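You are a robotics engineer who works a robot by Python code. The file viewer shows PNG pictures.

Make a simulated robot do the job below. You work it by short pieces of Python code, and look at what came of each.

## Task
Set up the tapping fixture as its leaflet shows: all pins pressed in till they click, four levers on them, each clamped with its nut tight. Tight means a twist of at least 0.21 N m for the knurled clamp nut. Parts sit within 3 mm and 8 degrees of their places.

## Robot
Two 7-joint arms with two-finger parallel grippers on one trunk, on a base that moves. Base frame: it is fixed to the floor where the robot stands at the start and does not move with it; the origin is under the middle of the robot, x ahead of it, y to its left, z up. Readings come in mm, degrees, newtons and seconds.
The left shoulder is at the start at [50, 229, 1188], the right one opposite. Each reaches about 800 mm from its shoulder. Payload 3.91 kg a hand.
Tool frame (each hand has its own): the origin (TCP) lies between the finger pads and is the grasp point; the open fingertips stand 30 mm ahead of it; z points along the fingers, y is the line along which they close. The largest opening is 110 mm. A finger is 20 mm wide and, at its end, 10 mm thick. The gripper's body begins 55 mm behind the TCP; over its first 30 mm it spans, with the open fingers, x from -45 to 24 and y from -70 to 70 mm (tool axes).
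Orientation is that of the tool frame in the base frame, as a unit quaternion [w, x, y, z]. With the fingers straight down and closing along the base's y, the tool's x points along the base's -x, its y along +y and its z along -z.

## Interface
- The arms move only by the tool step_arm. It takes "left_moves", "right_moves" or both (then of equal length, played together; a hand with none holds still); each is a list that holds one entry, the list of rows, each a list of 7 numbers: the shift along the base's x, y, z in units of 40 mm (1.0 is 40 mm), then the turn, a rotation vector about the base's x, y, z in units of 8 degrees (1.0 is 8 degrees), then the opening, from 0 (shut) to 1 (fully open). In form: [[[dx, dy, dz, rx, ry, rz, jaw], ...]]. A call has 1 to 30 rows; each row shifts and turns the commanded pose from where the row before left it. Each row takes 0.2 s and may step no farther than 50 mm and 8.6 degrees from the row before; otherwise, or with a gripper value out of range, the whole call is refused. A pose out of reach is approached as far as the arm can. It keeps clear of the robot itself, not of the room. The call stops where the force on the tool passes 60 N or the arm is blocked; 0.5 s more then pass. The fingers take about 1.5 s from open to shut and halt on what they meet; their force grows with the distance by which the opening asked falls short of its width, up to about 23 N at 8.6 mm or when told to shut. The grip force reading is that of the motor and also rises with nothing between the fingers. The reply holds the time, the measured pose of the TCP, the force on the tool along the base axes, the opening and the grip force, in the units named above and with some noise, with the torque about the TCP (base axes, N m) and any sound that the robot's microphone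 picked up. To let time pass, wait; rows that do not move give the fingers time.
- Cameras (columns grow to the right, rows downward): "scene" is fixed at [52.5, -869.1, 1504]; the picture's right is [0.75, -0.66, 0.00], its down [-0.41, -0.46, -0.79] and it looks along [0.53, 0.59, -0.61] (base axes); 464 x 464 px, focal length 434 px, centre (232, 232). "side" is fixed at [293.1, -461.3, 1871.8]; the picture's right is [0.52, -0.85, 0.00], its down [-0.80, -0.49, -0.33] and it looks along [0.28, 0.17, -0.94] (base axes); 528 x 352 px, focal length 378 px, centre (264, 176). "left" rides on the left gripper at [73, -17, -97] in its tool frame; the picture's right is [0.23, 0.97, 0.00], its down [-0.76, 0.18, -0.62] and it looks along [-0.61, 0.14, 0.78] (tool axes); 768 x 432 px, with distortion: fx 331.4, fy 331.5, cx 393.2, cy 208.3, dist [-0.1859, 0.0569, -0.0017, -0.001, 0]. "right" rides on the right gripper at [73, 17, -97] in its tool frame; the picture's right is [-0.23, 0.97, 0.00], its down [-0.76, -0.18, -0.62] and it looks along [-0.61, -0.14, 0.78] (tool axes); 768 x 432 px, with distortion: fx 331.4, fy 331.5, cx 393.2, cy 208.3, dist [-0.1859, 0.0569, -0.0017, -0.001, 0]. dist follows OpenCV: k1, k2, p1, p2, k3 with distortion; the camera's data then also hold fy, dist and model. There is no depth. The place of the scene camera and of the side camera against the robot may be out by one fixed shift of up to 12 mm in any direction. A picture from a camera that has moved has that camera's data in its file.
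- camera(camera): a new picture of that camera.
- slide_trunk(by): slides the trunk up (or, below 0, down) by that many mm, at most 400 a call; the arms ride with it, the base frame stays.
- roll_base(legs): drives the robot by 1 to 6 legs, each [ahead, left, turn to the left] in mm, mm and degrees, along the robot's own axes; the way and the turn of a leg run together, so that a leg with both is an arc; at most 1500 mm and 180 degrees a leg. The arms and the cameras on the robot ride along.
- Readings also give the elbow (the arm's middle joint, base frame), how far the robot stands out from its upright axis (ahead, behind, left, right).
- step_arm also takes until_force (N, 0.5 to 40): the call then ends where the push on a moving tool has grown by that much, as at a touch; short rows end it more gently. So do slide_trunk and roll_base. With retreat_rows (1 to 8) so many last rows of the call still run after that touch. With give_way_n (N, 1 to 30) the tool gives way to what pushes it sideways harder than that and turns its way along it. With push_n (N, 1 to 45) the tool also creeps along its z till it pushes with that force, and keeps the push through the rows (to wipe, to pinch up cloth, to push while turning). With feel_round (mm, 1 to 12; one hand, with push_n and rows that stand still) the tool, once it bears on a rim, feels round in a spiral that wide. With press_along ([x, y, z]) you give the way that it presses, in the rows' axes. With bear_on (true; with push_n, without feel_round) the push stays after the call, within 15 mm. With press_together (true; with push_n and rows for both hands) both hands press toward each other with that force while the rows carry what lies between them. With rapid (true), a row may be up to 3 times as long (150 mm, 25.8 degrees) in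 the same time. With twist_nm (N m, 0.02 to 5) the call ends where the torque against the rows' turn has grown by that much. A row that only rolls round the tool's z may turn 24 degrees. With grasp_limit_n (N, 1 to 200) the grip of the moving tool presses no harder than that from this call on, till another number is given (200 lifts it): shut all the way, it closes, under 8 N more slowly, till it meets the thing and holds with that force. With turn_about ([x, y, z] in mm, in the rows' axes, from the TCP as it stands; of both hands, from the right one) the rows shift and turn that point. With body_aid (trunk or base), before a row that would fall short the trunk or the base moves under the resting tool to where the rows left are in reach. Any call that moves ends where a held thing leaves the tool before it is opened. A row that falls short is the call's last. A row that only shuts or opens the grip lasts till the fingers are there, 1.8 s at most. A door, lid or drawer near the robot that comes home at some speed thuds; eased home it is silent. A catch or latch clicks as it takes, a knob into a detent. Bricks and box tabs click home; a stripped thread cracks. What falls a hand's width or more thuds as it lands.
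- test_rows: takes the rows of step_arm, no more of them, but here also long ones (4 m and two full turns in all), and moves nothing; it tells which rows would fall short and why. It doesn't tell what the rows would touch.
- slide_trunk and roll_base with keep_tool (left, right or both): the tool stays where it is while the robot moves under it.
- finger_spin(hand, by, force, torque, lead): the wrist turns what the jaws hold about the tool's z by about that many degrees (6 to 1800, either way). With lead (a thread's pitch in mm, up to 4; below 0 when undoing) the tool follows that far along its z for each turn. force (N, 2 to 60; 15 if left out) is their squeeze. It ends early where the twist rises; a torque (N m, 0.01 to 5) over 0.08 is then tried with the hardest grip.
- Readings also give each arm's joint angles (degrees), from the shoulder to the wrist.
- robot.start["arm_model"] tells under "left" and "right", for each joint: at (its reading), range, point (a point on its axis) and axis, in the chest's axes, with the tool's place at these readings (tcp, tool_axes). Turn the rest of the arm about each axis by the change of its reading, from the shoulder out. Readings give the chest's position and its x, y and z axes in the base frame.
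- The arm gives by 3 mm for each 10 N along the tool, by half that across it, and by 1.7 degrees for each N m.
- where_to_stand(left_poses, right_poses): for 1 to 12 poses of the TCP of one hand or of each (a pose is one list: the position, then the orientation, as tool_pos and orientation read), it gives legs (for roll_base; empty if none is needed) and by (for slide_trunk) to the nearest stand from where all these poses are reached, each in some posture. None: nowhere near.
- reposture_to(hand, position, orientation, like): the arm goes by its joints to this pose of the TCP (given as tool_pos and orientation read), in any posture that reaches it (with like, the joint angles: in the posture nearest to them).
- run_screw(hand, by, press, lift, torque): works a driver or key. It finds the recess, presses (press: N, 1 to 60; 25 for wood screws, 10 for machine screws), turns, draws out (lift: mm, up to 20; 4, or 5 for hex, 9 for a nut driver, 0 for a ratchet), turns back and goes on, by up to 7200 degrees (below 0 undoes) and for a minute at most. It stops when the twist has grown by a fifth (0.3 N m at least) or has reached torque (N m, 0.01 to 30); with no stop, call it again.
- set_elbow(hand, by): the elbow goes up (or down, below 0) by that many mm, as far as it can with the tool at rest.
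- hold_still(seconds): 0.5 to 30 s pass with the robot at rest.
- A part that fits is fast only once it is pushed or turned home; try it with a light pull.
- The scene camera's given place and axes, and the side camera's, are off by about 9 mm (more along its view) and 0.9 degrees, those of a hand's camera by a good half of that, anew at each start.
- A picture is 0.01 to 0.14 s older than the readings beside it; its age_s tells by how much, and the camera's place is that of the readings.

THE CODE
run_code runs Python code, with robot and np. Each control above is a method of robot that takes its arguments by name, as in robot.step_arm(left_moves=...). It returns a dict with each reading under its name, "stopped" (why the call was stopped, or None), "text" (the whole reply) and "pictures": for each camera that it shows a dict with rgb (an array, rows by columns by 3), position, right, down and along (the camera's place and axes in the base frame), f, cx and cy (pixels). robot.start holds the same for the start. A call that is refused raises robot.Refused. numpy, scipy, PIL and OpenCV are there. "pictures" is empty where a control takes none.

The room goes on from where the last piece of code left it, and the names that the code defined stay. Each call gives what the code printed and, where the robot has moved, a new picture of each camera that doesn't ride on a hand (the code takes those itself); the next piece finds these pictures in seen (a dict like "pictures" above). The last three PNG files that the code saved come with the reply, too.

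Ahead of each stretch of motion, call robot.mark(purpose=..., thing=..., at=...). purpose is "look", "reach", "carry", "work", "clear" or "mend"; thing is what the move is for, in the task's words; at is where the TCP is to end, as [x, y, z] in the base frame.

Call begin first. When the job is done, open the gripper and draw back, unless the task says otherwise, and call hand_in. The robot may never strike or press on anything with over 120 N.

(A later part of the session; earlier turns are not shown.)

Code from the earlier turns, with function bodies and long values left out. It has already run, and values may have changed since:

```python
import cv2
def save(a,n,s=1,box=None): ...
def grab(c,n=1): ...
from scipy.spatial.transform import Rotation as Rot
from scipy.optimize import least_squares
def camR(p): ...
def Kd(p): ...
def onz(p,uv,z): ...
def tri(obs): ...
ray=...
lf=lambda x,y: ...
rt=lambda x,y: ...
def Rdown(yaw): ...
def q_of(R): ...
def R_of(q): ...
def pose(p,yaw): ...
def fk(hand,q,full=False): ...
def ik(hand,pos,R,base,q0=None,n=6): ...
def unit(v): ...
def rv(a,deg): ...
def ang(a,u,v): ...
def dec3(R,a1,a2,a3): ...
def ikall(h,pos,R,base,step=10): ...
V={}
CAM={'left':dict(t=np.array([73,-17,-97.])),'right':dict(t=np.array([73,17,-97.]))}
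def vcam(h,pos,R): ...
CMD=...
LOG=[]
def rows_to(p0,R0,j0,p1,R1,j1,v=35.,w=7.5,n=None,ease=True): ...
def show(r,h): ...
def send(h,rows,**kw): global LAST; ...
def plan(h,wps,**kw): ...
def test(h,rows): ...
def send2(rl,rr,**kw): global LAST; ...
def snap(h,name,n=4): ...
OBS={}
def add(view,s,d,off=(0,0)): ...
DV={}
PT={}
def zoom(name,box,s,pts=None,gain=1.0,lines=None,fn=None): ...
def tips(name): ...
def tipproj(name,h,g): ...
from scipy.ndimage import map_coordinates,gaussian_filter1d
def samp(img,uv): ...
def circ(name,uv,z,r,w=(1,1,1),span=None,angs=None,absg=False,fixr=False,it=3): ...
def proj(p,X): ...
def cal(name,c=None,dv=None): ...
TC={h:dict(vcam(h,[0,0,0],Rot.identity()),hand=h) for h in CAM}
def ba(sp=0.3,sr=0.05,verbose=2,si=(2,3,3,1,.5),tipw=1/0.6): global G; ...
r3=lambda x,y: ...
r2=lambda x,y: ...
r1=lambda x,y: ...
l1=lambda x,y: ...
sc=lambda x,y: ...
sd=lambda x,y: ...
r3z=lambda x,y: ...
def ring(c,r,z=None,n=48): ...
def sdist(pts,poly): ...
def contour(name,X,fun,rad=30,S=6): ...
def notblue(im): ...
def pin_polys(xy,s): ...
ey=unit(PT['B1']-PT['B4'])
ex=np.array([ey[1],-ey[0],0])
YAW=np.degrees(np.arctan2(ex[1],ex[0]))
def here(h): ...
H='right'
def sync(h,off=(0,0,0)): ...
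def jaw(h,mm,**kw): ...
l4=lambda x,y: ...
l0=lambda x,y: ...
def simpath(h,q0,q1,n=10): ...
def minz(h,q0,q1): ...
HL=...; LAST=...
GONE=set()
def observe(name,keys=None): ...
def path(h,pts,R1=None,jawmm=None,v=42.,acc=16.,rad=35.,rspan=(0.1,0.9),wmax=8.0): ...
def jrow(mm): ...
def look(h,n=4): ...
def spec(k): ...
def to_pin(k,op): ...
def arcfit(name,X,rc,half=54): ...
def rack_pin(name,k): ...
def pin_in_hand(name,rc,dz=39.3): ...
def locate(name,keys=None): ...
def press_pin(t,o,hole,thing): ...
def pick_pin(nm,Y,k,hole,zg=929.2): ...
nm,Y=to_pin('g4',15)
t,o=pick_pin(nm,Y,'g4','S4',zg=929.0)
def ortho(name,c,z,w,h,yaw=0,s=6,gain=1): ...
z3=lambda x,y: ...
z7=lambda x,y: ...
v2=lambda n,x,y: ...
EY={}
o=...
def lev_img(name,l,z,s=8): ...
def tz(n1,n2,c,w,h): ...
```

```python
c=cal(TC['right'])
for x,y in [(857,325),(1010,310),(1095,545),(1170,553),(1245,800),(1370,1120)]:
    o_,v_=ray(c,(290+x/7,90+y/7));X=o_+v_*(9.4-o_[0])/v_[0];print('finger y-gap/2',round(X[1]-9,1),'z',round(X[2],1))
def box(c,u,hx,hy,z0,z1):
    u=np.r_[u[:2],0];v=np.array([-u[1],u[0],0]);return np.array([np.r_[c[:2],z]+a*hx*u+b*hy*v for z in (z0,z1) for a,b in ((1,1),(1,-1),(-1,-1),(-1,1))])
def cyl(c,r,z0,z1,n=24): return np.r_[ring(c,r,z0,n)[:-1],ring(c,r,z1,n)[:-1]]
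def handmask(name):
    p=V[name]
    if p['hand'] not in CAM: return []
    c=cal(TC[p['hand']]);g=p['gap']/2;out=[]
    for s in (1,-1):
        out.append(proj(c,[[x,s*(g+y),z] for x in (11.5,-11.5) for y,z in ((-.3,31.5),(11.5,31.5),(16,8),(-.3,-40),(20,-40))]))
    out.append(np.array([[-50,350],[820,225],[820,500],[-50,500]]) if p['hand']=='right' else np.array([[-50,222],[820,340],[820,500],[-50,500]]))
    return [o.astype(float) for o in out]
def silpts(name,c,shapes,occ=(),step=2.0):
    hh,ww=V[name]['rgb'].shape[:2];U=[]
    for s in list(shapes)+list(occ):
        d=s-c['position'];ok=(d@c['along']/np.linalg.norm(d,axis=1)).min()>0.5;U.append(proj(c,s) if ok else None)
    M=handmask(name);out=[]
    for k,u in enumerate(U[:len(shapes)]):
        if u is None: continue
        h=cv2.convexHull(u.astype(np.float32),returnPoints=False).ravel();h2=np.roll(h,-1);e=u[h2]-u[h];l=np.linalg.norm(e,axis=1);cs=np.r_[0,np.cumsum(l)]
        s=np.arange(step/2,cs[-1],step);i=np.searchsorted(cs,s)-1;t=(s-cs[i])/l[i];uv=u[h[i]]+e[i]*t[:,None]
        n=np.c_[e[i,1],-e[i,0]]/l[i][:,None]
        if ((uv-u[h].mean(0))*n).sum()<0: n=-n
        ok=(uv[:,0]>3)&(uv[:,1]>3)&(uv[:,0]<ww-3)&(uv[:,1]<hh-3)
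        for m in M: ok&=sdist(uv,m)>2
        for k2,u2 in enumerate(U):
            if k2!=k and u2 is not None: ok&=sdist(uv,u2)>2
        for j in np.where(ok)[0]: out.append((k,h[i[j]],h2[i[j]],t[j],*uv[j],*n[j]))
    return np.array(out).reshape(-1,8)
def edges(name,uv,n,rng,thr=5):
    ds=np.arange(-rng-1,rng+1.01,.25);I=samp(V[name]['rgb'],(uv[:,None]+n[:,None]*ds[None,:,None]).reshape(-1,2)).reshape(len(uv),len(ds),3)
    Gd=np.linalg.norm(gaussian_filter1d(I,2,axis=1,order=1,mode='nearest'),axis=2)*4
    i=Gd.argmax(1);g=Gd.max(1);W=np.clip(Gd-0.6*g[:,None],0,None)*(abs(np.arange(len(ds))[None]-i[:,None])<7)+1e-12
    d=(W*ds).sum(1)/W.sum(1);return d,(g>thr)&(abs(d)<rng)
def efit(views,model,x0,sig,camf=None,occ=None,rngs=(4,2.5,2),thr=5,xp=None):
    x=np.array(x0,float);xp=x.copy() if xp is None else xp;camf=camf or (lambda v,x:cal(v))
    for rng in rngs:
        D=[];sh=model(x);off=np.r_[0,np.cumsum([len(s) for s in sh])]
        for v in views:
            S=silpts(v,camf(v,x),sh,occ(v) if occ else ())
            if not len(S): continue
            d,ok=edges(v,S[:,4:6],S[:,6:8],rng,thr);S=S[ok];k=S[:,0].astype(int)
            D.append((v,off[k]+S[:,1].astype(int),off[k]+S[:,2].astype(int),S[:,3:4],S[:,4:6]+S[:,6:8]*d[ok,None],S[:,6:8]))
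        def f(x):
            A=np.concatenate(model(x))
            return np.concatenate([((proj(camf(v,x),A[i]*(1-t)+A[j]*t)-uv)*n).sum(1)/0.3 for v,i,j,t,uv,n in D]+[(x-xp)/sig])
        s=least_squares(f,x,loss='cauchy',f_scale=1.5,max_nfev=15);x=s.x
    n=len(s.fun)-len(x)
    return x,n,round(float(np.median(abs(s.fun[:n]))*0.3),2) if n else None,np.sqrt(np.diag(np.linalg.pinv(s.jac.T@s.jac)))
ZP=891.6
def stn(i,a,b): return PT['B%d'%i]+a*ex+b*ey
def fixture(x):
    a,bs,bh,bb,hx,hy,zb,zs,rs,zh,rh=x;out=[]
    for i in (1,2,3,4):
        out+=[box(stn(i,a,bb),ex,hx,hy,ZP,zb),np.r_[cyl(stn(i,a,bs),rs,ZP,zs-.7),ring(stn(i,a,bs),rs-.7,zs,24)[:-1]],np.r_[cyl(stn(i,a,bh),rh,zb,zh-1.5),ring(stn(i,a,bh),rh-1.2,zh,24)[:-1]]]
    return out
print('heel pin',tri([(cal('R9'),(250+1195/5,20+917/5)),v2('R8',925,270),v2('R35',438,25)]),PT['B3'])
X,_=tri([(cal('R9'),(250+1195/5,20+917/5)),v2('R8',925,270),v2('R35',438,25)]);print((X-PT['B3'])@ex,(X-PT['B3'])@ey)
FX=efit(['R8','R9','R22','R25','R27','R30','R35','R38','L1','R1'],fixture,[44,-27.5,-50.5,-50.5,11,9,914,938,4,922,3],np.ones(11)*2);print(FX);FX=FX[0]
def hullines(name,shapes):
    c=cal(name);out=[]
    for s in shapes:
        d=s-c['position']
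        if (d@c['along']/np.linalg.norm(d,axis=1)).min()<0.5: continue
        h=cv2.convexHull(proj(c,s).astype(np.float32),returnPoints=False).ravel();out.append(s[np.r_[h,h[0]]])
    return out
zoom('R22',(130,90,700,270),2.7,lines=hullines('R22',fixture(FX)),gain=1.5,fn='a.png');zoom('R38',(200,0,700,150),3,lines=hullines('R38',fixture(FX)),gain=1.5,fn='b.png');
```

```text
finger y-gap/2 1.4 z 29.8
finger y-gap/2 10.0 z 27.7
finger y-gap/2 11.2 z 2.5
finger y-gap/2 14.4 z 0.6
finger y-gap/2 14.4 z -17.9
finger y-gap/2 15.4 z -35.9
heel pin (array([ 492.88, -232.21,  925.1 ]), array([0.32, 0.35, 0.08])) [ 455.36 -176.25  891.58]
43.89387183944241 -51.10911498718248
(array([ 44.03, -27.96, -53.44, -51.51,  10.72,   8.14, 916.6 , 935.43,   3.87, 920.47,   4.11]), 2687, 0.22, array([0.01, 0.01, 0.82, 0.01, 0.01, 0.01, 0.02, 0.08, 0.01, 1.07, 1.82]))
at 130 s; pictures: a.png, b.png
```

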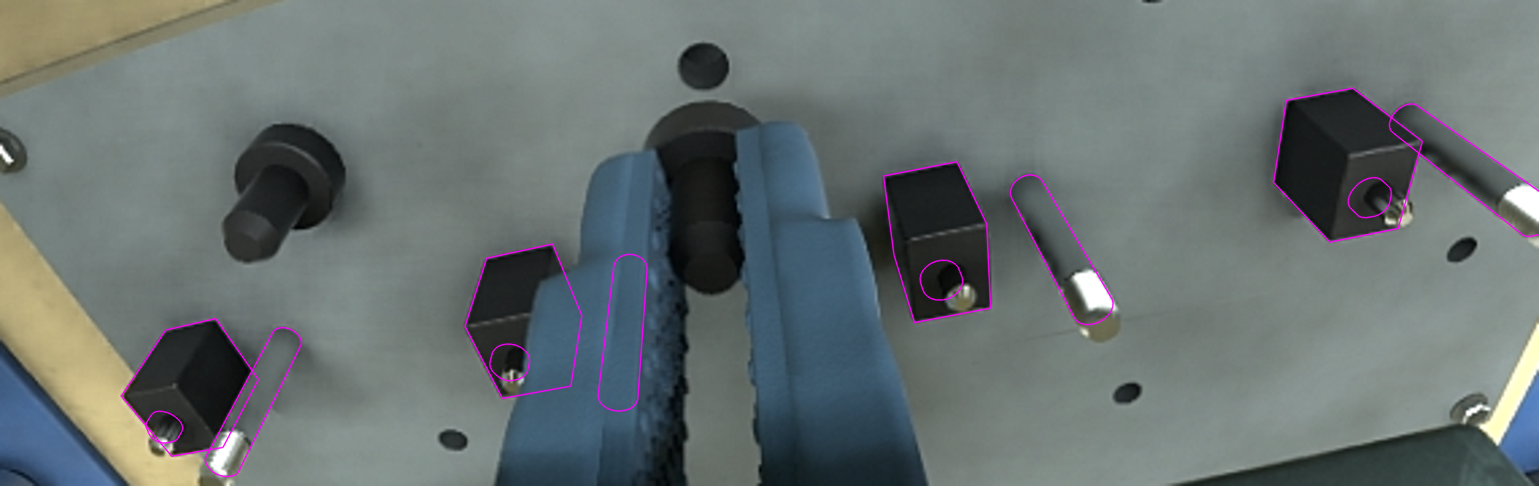

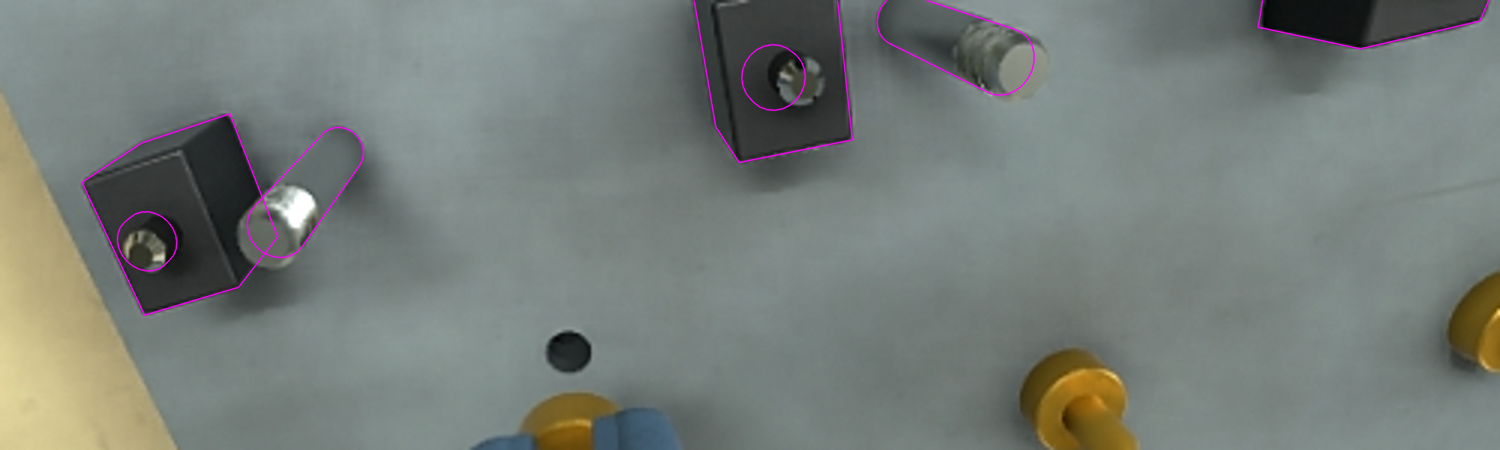

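```python
X,e=tri([(cal('R38'),(200+1019/3,68/3)),v2('R8',997,277),v2('R35',520,2)]);print('stud top',X,e,(X-PT['B3'])@ex,(X-PT['B3'])@ey)
X,e=tri([(cal('R30'),(250+202/5,20+268/5)),v2('L1',1025,123),v2('R8',1509,180)]);print('stud top',X,e,(X-PT['B1'])@ex,(X-PT['B1'])@ey)
FX=np.array([44.0,-28,-51,-51.5,10.72,8.14,916.6,939,3.9,925.1,3.0])
for n,u in (('R8',(556,107)),('R35',(366,466)),('R35',(1490,243))):
    X=onz(cal(n),np.array(u)/2,ZP);print((X-PT['B1'])@ex,(X-PT['B1'])@ey)
def lever(x,L,z0,z1):
    u=np.array([np.cos(np.radians(x[2])),np.sin(np.radians(x[2])),0]);v=np.array([-u[1],u[0],0]);b=np.r_[x[:2],0]
    sh=np.array([b+a*u+s*w*v+[0,0,z] for z in (z0,z1) for a,w in ((11,9),(L-10,5.9)) for s in (1,-1)])
    return [cyl(b,15,z0,z1,36),cyl(b+L*u,12,z0,z1,36),sh]
LL=dict(A=88,B=116,C=88,D=116);LP={}
for l,vs in (('B',['R3','R7','R2','L1','R35','R38','R29']),('C',['R3','R7','R2','L1','R35','R29']),('A',['L1','R35','R8','L4','R32','L0']),('D',['R2','R1','SC','SD','R29','R31','R34','R37'])):
    d=EY[l+'s']-EY[l+'b']
    x,n,e,s=efit(vs,lambda x:lever(x,LL[l],x[3],x[4]),[*EY[l+'b'][:2],np.degrees(np.arctan2(d[1],d[0])),870.5,885.6],np.array([3,3,2,2,1]),rngs=(3,2,1.5))
    print(l,x,n,e);LP[l]=x
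zoom('R3',(500,65,760,210),6,lines=hullines('R3',lever(LP['B'],116,*LP['B'][3:])+lever(LP['C'],88,*LP['C'][3:])),fn='a.png')
zoom('R31',(200,150,600,300),4,lines=hullines('R31',lever(LP['D'],116,*LP['D'][3:])),fn='b.png')
PC=[box(stn(1,a,b),ex,1e-3,1e-3,z,z+1e-3)[0] for a,b,z in ((-38,-352,869.6),(158,-352,869.6),(158,-352,891.6))]
zoom('R3',(520,0,620,70),12,gain=1.6,fn='c.png',pts=[np.r_[onz(cal('R3'),(1103/2,95/2),ZP)[:2],z] for z in (891.6,873.6,869.6,865.6)]);
```

```text
stud top [ 496.1  -209.65  939.21] [0.64 0.42 0.87] 44.414133855711725 -28.32847776499906
stud top [517.51 -26.38 939.36] [0.23 0.14 0.1 ] 43.89197138327708 -27.95333592310509
-36.74765634267475 -353.3066398516105
165.76846643121448 -356.7977370446358
165.245667399629 35.04082036989612
B [ 678.04 -236.63 -103.03  870.46  884.99] 644 0.28
C [ 725.37 -267.82  -98.13  871.26  885.63] 551 0.37
A [ 741.27  -23.52 -116.56  870.08  885.06] 411 0.27
D [ 807.37 -595.45   79.55  870.63  885.9 ] 397 0.25
at 130 s; pictures: a.png, b.png, c.png
```

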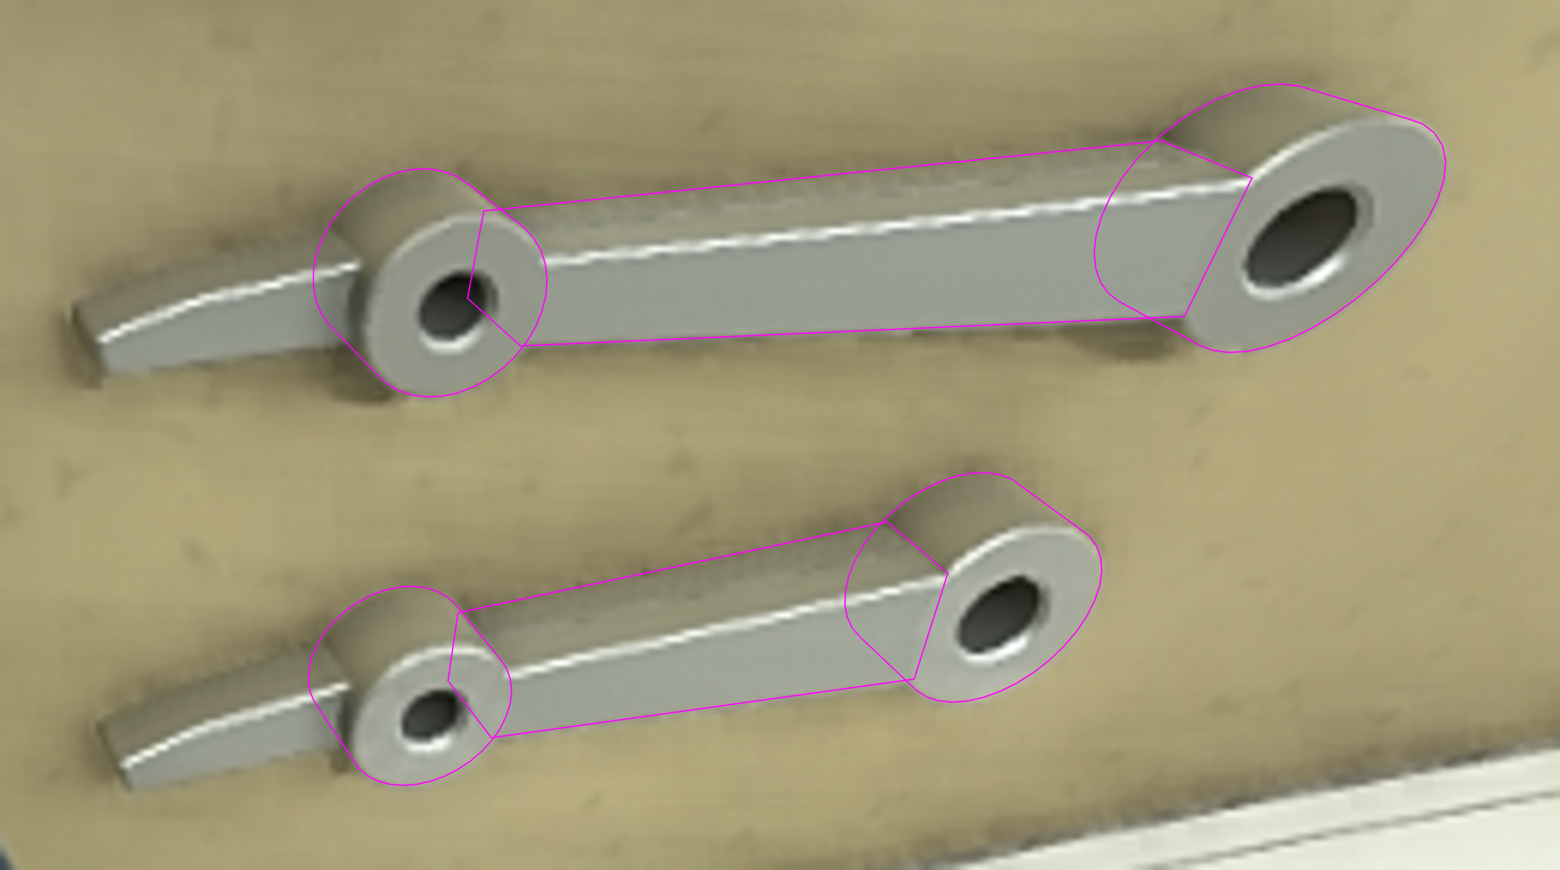

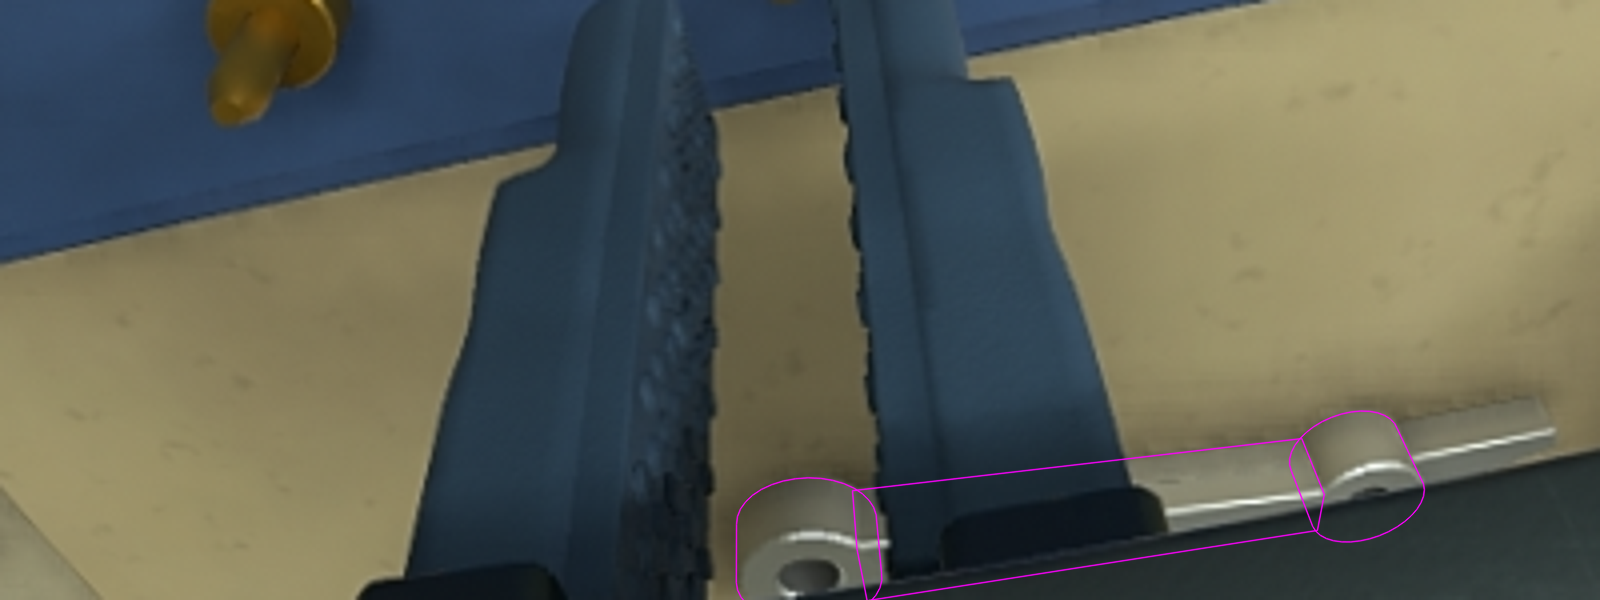

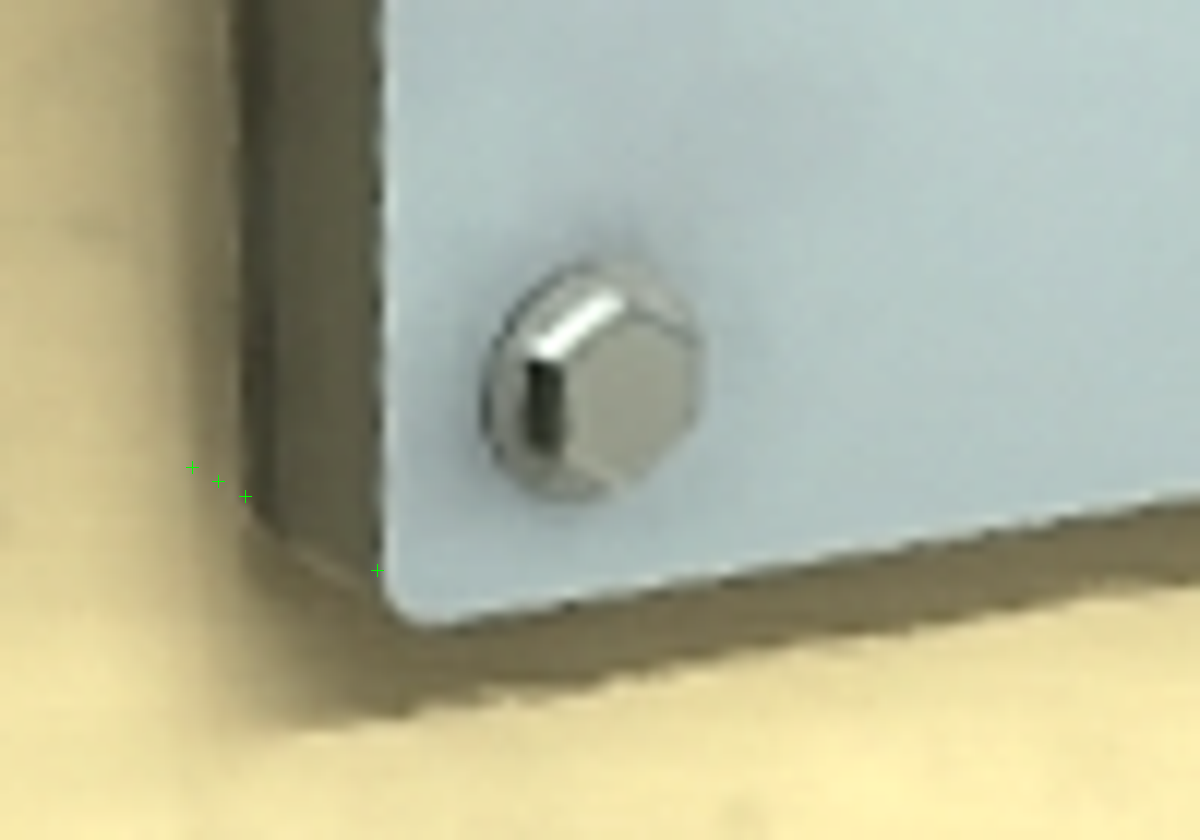

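```python
ZT=871.6;FX[7]=939.3
def plate(x): return [box(stn(1,(x[0]+x[1])/2,(x[2]+x[3])/2),ex,(x[1]-x[0])/2,(x[3]-x[2])/2,ZT,ZP)]
PLX=efit(['R8','R9','R22','R25','R27','R30','R35','R38','R32','R3'],plate,[-37.5,165.5,-355.5,35],np.ones(4)*3,occ=lambda v:fixture(FX));print(PLX);PLX=PLX[0]
def pins():
    out=[]
    for i in '1234':
        out+=[cyl(PT['B'+i],11,ZP,ZP+8),np.r_[cyl(PT['B'+i],5.95,ZP+8,918.6),ring(PT['B'+i],3.3,922.8,24)[:-1]],cyl(PT['S'+i],9,ZP,ZP+8),np.r_[cyl(PT['S'+i],3.95,ZP+8,915.6),ring(PT['S'+i],2.1,919.5,24)[:-1]]]
    return out
for l in LP:
    LP[l]=efit(dict(B=['R3','R7','R2','L1','R35','R38','R29'],C=['R3','R7','R2','L1','R35','R29'],A=['L1','R35','R8','L4','R32','L0'],D=['R2','R1','SC','SD','R29','R31','R34','R37'])[l],lambda x:lever(x,LL[l],ZT,ZT+14),LP[l][:3],np.array([3,3,2]),rngs=(2,1.5))[0]
print(LP)
def static(): return plate(PLX)+fixture(FX)+pins()
def elocate(name,extra=(),occ=()):
    p=V[name];m=np.r_[(p['meas']-p['tcp'])/2,0,0,0];sig=np.array([.6,.6,.6,.05,.05,.05])
    # plate outline and the things on it are separate silhouettes
    sh=fixture(FX)+pins()+list(extra)
    x,n,e,s=efit([name],lambda x:sh,DV.get(name,m),sig,camf=lambda v,x:cal(v,None,x),occ=lambda v:list(occ),xp=m,thr=8)
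    DV[name]=x;print(name,'true tcp',p['tcp']+x[:3],'dv',x,'n',n,'res',e,'sd',s[:3]);return p['tcp']+x[:3]
def dirv(a): return np.array([np.cos(np.radians(a)),np.sin(np.radians(a))])
GA={88:61.,116:63.}
def check(h,rows):
    tx=robot.test_rows(**{h+'_moves':[[[float(x) for x in row] for row in rows]]})['text'];assert 'every row' in tx,tx
    return rows
def lever_hover(h,l):
    nm=look(h);p=V[nm];DV[nm]=np.r_[(p['meas']+p['cmd'])/3-2*p['tcp']/3,0,0,0]
    x,n,e,s=efit([nm],lambda x:lever(x,LL[l],ZT,ZT+14),LP[l],np.array([3,3,2]),rngs=(5,3,2));print('lever',x,'was',LP[l],n,e)
    zoom(nm,(230,0,560,290),4,lines=hullines(nm,lever(x,LL[l],ZT,ZT+14))+[ring(x,7.6,ZT+14),ring(x[:2]+LL[l]*dirv(x[2]),5.6,ZT+14)],fn='a.png')
    CMD[h]['p']=p['tcp']+DV[nm][:3];return nm,x
robot.mark(purpose='clear',thing='brass pin',at=[*CMD[H]['p'][:2],975])
jaw(H,15);p=CMD[H]['p'];g=LP['C'][:2]+61*dirv(LP['C'][2])
robot.mark(purpose='reach',thing='short lever',at=[*g,904])
rows=path(H,[[p[0],p[1],980],[*g,985],[*g,950]],LP['C'][2],26,rad=25,rspan=(.17,.95))
rows[0][6]=15/110
send(H,check(H,rows));nm,x=lever_hover(H,'C')
```

```text
(array([ -31.25,  113.18, -355.65,   35.04]), 407, 0.36, array([0.03, 0.29, 0.11, 0.02]))
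{'B': array([ 677.61, -237.05, -103.08]), 'C': array([ 725.25, -267.88,  -98.14]), 'A': array([ 740.39,  -23.77, -116.51]), 'D': array([ 806.25, -595.85,   79.5 ])}
t 130.5 stop: None | right [532.5, -277.2, 931.7] ypr [-6.8  0.   0. ] F [-0.3, 1.0, 0.1] T [-0.01, -0.02, -0.01] gap 14.7 grip 0.0 q [ 72.  46. -79. 112.  77. -92.  72.]
    left_mean force : [-0.02, 0.05, -0.22]
    right_mean force : [0.04, -0.13, -0.2]
    right joints allow a turn about the tool's z of : [100.0, -240.0]
t 134.4 stop: None | right [717.7, -326.5, 949.6] ypr [-98.4  -0.   -0.3] F [0.3, 0.3, -0.4] T [0.06, 0.0, 0.01] gap 25.7 grip 0.0 q [ 78.  27. -75.  58.  76. -93. 128.]
    right joints allow a turn about the tool's z of : [40.0, -300.0]
R40 tcp from cam [ 716.1  -327.67  948.69] cmd [ 716.62 -328.27  950.  ] rot err [-0.06  0.24 -0.19]
lever [ 726.29 -266.42  -98.22] was [ 725.25 -267.88  -98.14] 170 0.16
at 134 s; pictures: scene, side, a.png
```

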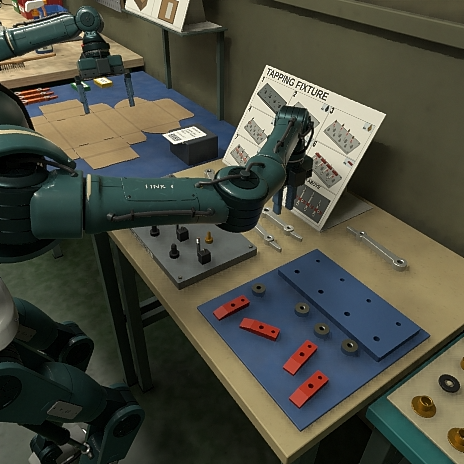

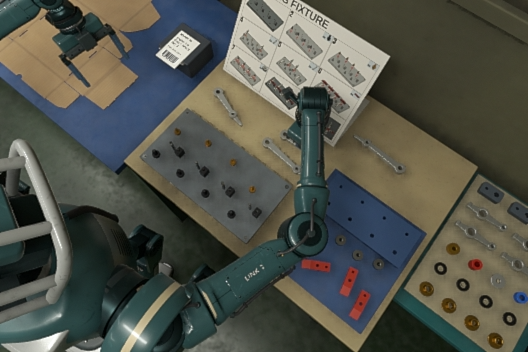

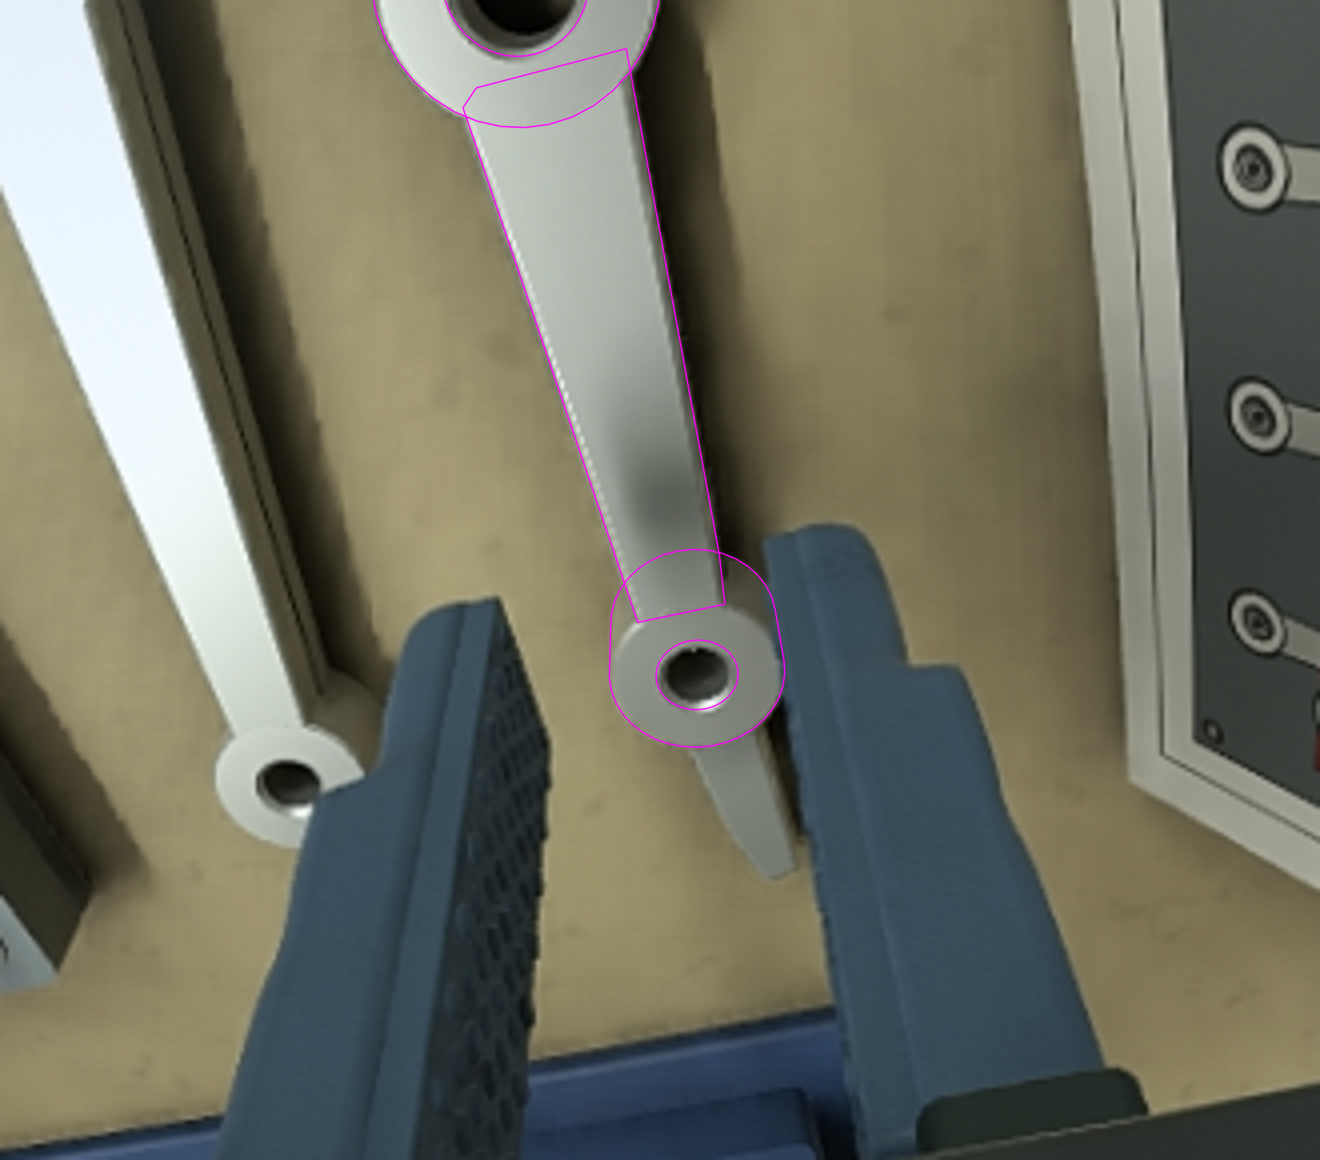

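```python
def grip_lever(h,l,x):
    g=x[:2]+GA[LL[l]]*dirv(x[2]);p=CMD[h]['p']
    send(h,check(h,path(h,[[*g,p[2]-15],[*g,904.2]],x[2],acc=9,rad=8,rspan=(0,.6))))
    r=jaw(h,0);assert 9<r[h+'_finger_gap']<17
def lever_tool(x,L):
    # x: big eye x,y in tool frame, yaw, top z, pitch
    S=lever([0,0,0],L,0,14);R=Rot.from_euler('zy',[x[2],x[4]],degrees=True).as_matrix();g=np.array([GA[L]-5,0,7]);F=np.diag([-1,1,-1.])
    return [((s-g)@R.T+g-[0,0,14])@F+[x[0],x[1],x[3]] for s in S]
def lever_in_hand(nm,l,z=18.6,sz=.4):
    p=V[nm];t=p['tcp']+DV.get(nm,np.zeros(6))[:3];L=LL[l]
    Rt=cv2.Rodrigues(np.radians(DV.get(nm,np.zeros(6))[3:]))[0]@p['Rt']
    mod=lambda x:[s@Rt.T+t for s in lever_tool(x,L)]
    x,n,e,s=efit([nm],mod,[GA[L],0,0,z,0],np.array([1,.7,1.5,sz,.3]),rngs=(5,3,2))
    S=mod(x);b=S[0][:36].mean(0);sm=S[1][:36].mean(0)
    print('in hand',x,n,e,'sd',s,'big',b,'small',sm)
    zoom(nm,(230,0,560,290),4,lines=hullines(nm,S)+[ring(S[1][36:].mean(0),5.6)],gain=1.2,fn='a.png');return x,b,sm,S
grip_lever(H,'C',x);nm=look(H);lever_in_hand(nm,'C');
```

```text
t 135.6 stop: None | right [718.6, -326.5, 916.3] ypr [-98.4   0.3  -0. ] F [-2.0, -1.9, 20.8] T [0.13, 0.44, 0.06] gap 26.2 grip 1.3 q [ 75.  26. -75.  55.  74. -89. 126.]
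    right joints allow a turn about the tool's z of : [50.0, -300.0]
t 136.4 stop: None | right [718.5, -324.3, 915.9] ypr [-98.2   0.4   0.4] F [-3.4, 1.6, 18.4] T [0.18, 0.18, 0.04] gap 0.0 grip 18.2 q [ 75.  26. -74.  56.  74. -89. 126.]
    left_mean force : [0.01, 0.11, 0.29]
    right_mean force : [-2.43, -0.09, 19.4]
    right joints allow a turn about the tool's z of : [50.0, -300.0]
Traceback (most recent call last):
  File "code48", line 18, in <module>
    grip_lever(H,'C',x);nm=look(H);lever_in_hand(nm,'C');
    ~~~~~~~~~~^^^^^^^^^
  File "code48", line 5, in grip_lever
    r=jaw(h,0);assert 9<r[h+'_finger_gap']<17
                      ^^^^^^^^^^^^^^^^^^^^^^^
AssertionError
at 136 s; pictures: scene, side
```

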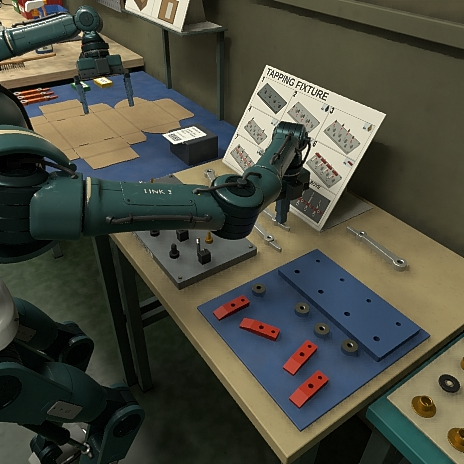

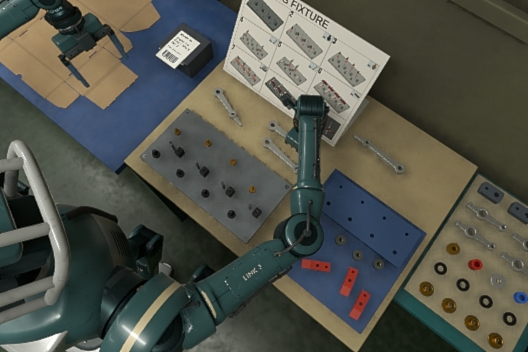

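```python
nm=look(H);print(LAST['text'])
zoom(nm,(0,0,768,330),2,lines=hullines(nm,lever(x,88,ZT,ZT+14)+lever(LP['B'],116,ZT,ZT+14)),fn='a.png')
V['tmp']=dict(grab('scene',4),hand='scene');zoom('tmp',(230,160,330,260),12,fn='b.png',gain=1.3)
nl=look('left');zoom(nl,(400,180,600,330),7,gain=1.5,fn='c.png');
```

```text
R41 tcp from cam [ 718.31 -324.76  915.85] cmd [ 717.57 -326.79  904.2 ] rot err [ 0.53 -0.46  0.07]
time: 136.4
left_tool_pos: [568.0, 192.6, 1074.0]
left_orientation: [0.118, 0.778, 0.599, -0.15]
left_contact_force: [-0.7, 0.5, -0.4]
left_mean force: [0.01, 0.11, 0.29]
left_torque: [0.0, 0.01, -0.01]
left_finger_gap: 110.0
left_grasp_force: 0.1
left_joint angles: [88.2, 62.4, -75.3, 93.0, 111.1, -96.4, -70.7]
left_elbow: [324.9, 392.2, 1184.5]
right_tool_pos: [718.5, -324.3, 915.9]
right_orientation: [0.0, 0.756, 0.655, 0.005]
right_contact_force: [-3.4, 1.6, 18.4]
right_mean force: [-2.43, -0.09, 19.4]
right_torque: [0.18, 0.18, 0.04]
right_finger_gap: 0.0
right_grasp_force: 18.2
right_joint angles: [74.9, 25.7, -74.4, 55.6, 74.1, -89.0, 126.3]
right_elbow: [443.8, -447.0, 1113.0]
right joints allow a turn about the tool's z of: [50.0, -300.0]
trunk travel left (down, up): [-402.0, 101.0]
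robot x, y, heading: [115.4, -107.3, 0.0]
stands out: [661.0, 295.0, 560.0, 414.0]
chest position: [112.8, -104.2, 1182.6]
chest axes: [[1.0, 0.0013, 0.002], [-0.0013, 1.0, -0.0007], [-0.002, 0.0007, 1.0]]
L42 tcp from cam [ 568.46  191.65 1076.12] cmd [ 570.  190. 1075.] rot err [-0.13 -0.14  0.23]
at 136 s; pictures: a.png, b.png, c.png
```

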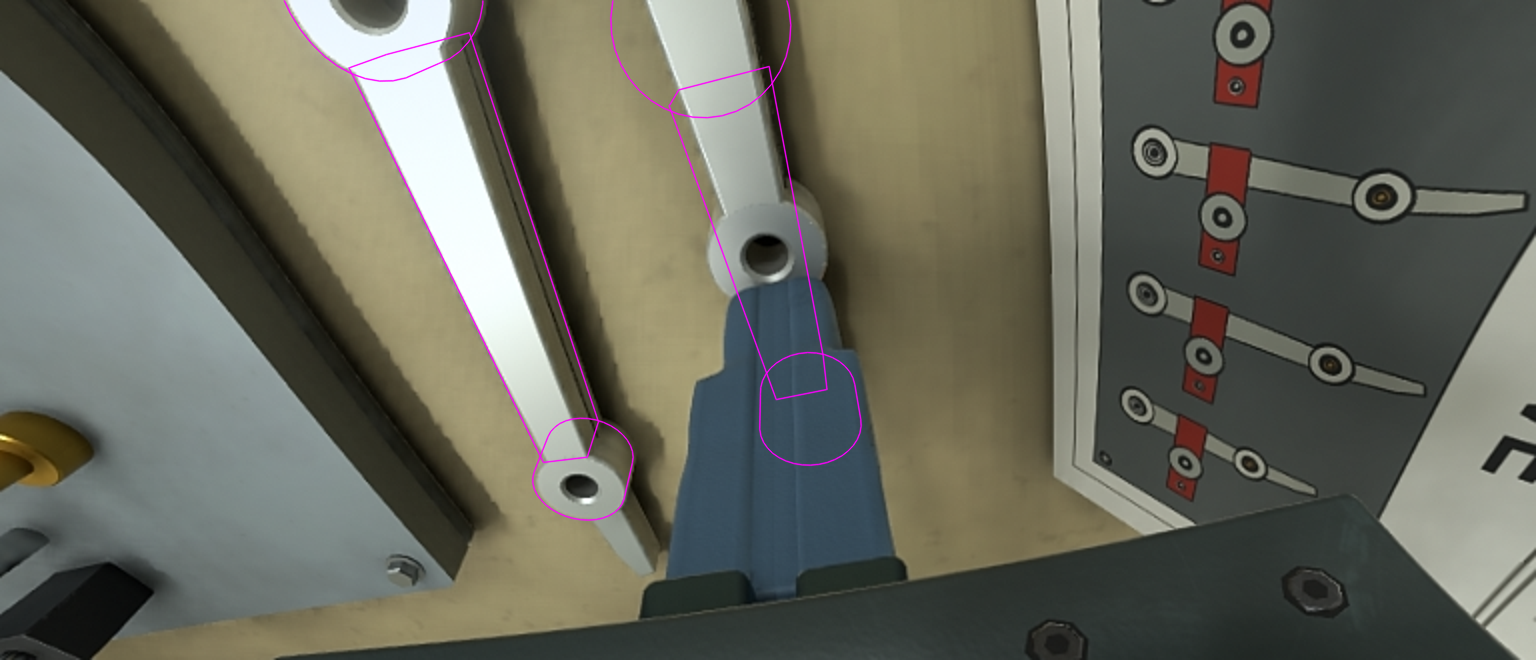

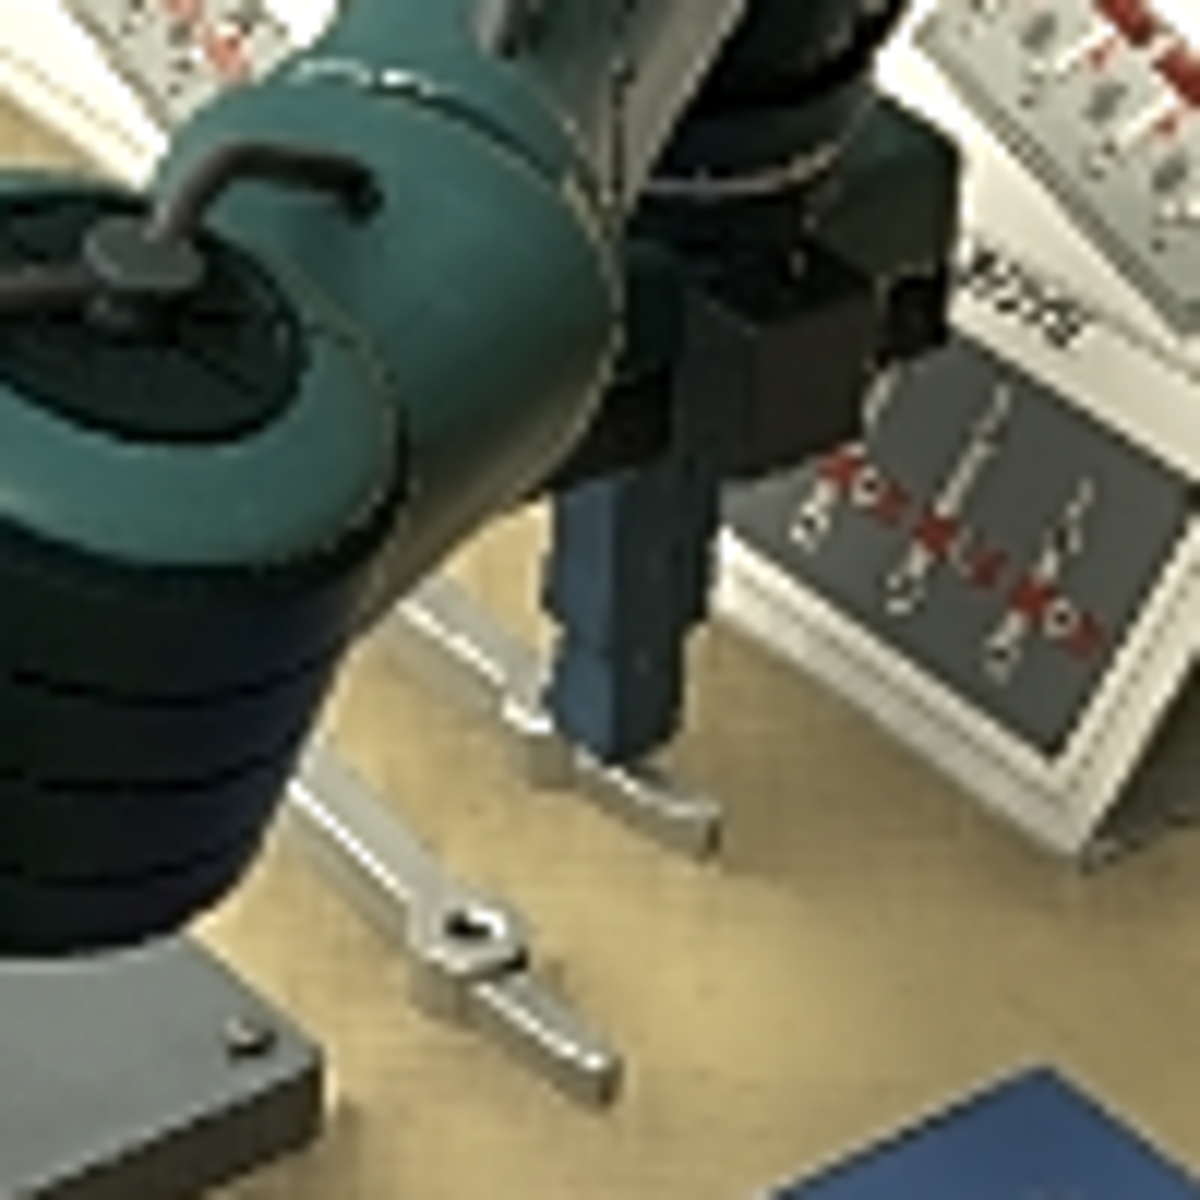

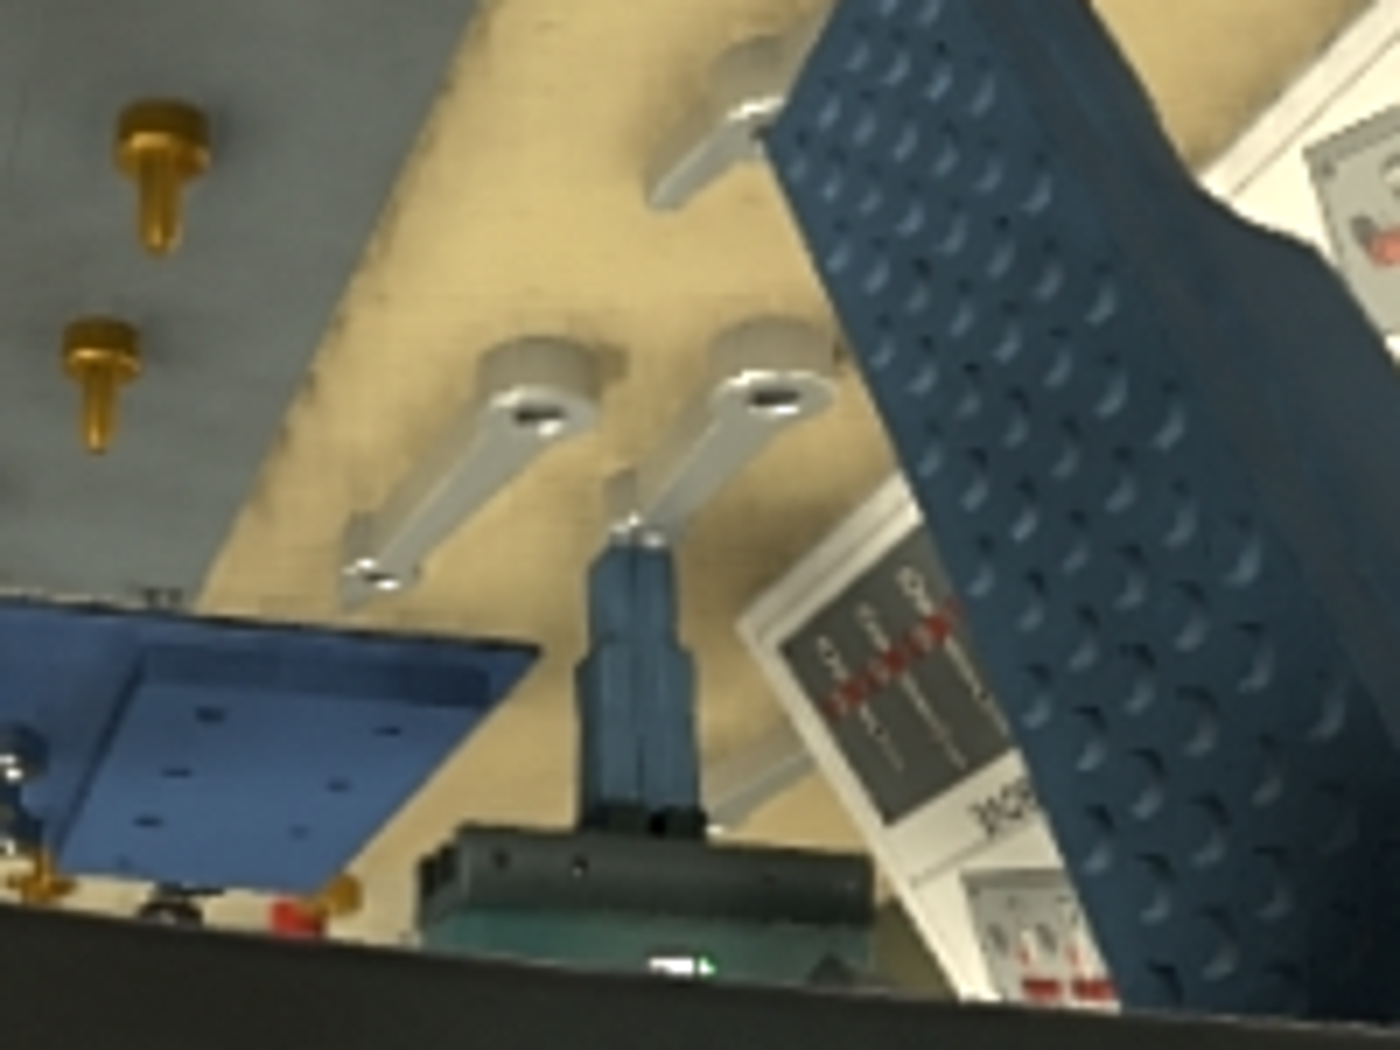

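```python
sv=dict(CMD[H]);CMD[H]=dict(p=V['R40']['tcp']+DV['R40'][:3],R=V['R40']['cmdR'],jaw=26/110)
g=x[:2]+61*dirv(x[2]);print(np.array(path(H,[[*g,CMD[H]['p'][2]-15],[*g,904.2]],x[2],acc=9,rad=8,rspan=(0,.6)))*[40,40,40,8,8,8,110]);CMD[H]=sv
print(LOG[-2]['text'])
s_=onz(cal('R41'),(767/2,257/2),ZT+14);print(s_)
x2,n,e,s=efit(['R41'],lambda x:lever(x,88,ZT,ZT+14),[*(s_[:2]-88*dirv(-99)),-99],np.array([3,3,3]),rngs=(6,4,2));print(x2,n,e)
zoom('tmp',(150,150,430,300),5,fn='b.png',lines=hullines('tmp',lever(x2,88,ZT,ZT+14)+sum([lever(LP[l],LL[l],ZT,ZT+14) for l in 'ABD'],[])));
```

```text
[[  0.18   0.16  -3.47   0.     0.    -0.03  26.  ]
 [  0.45   0.41 -10.43   0.     0.    -0.03  26.  ]
 [  0.13   0.12 -17.4    0.     0.    -0.02  26.  ]
 [  0.     0.   -10.44   0.     0.    -0.    26.  ]
 [  0.     0.    -3.48   0.     0.    -0.    26.  ]]
time: 135.6
left_tool_pos: [568.0, 192.1, 1074.4]
left_orientation: [0.118, 0.778, 0.599, -0.15]
left_contact_force: [-0.9, -0.5, 0.1]
left_torque: [0.01, -0.01, -0.06]
left_finger_gap: 110.0
left_grasp_force: 0.1
left_joint angles: [88.2, 62.4, -75.3, 93.0, 111.1, -96.4, -70.7]
left_elbow: [324.9, 392.2, 1184.5]
right_tool_pos: [718.6, -326.5, 916.3]
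right_orientation: [-0.002, 0.757, 0.654, 0.002]
right_contact_force: [-2.0, -1.9, 20.8]
right_torque: [0.13, 0.44, 0.06]
right_finger_gap: 26.2
right_grasp_force: 1.3
right_joint angles: [75.0, 25.5, -74.6, 54.7, 74.2, -89.3, 125.8]
right_elbow: [446.9, -448.2, 1112.9]
right joints allow a turn about the tool's z of: [50.0, -300.0]
trunk travel left (down, up): [-402.0, 101.0]
robot x, y, heading: [115.3, -107.4, 0.0]
stands out: [662.0, 295.0, 560.0, 413.0]
chest position: [112.7, -104.5, 1183.1]
chest axes: [[1.0, 0.0011, 0.0021], [-0.0011, 1.0, -0.0005], [-0.0021, 0.0004, 1.0]]
[ 720.66 -309.48  885.6 ]
[ 732.93 -221.96  -97.92] 132 0.29
at 136 s; pictures: b.png
```

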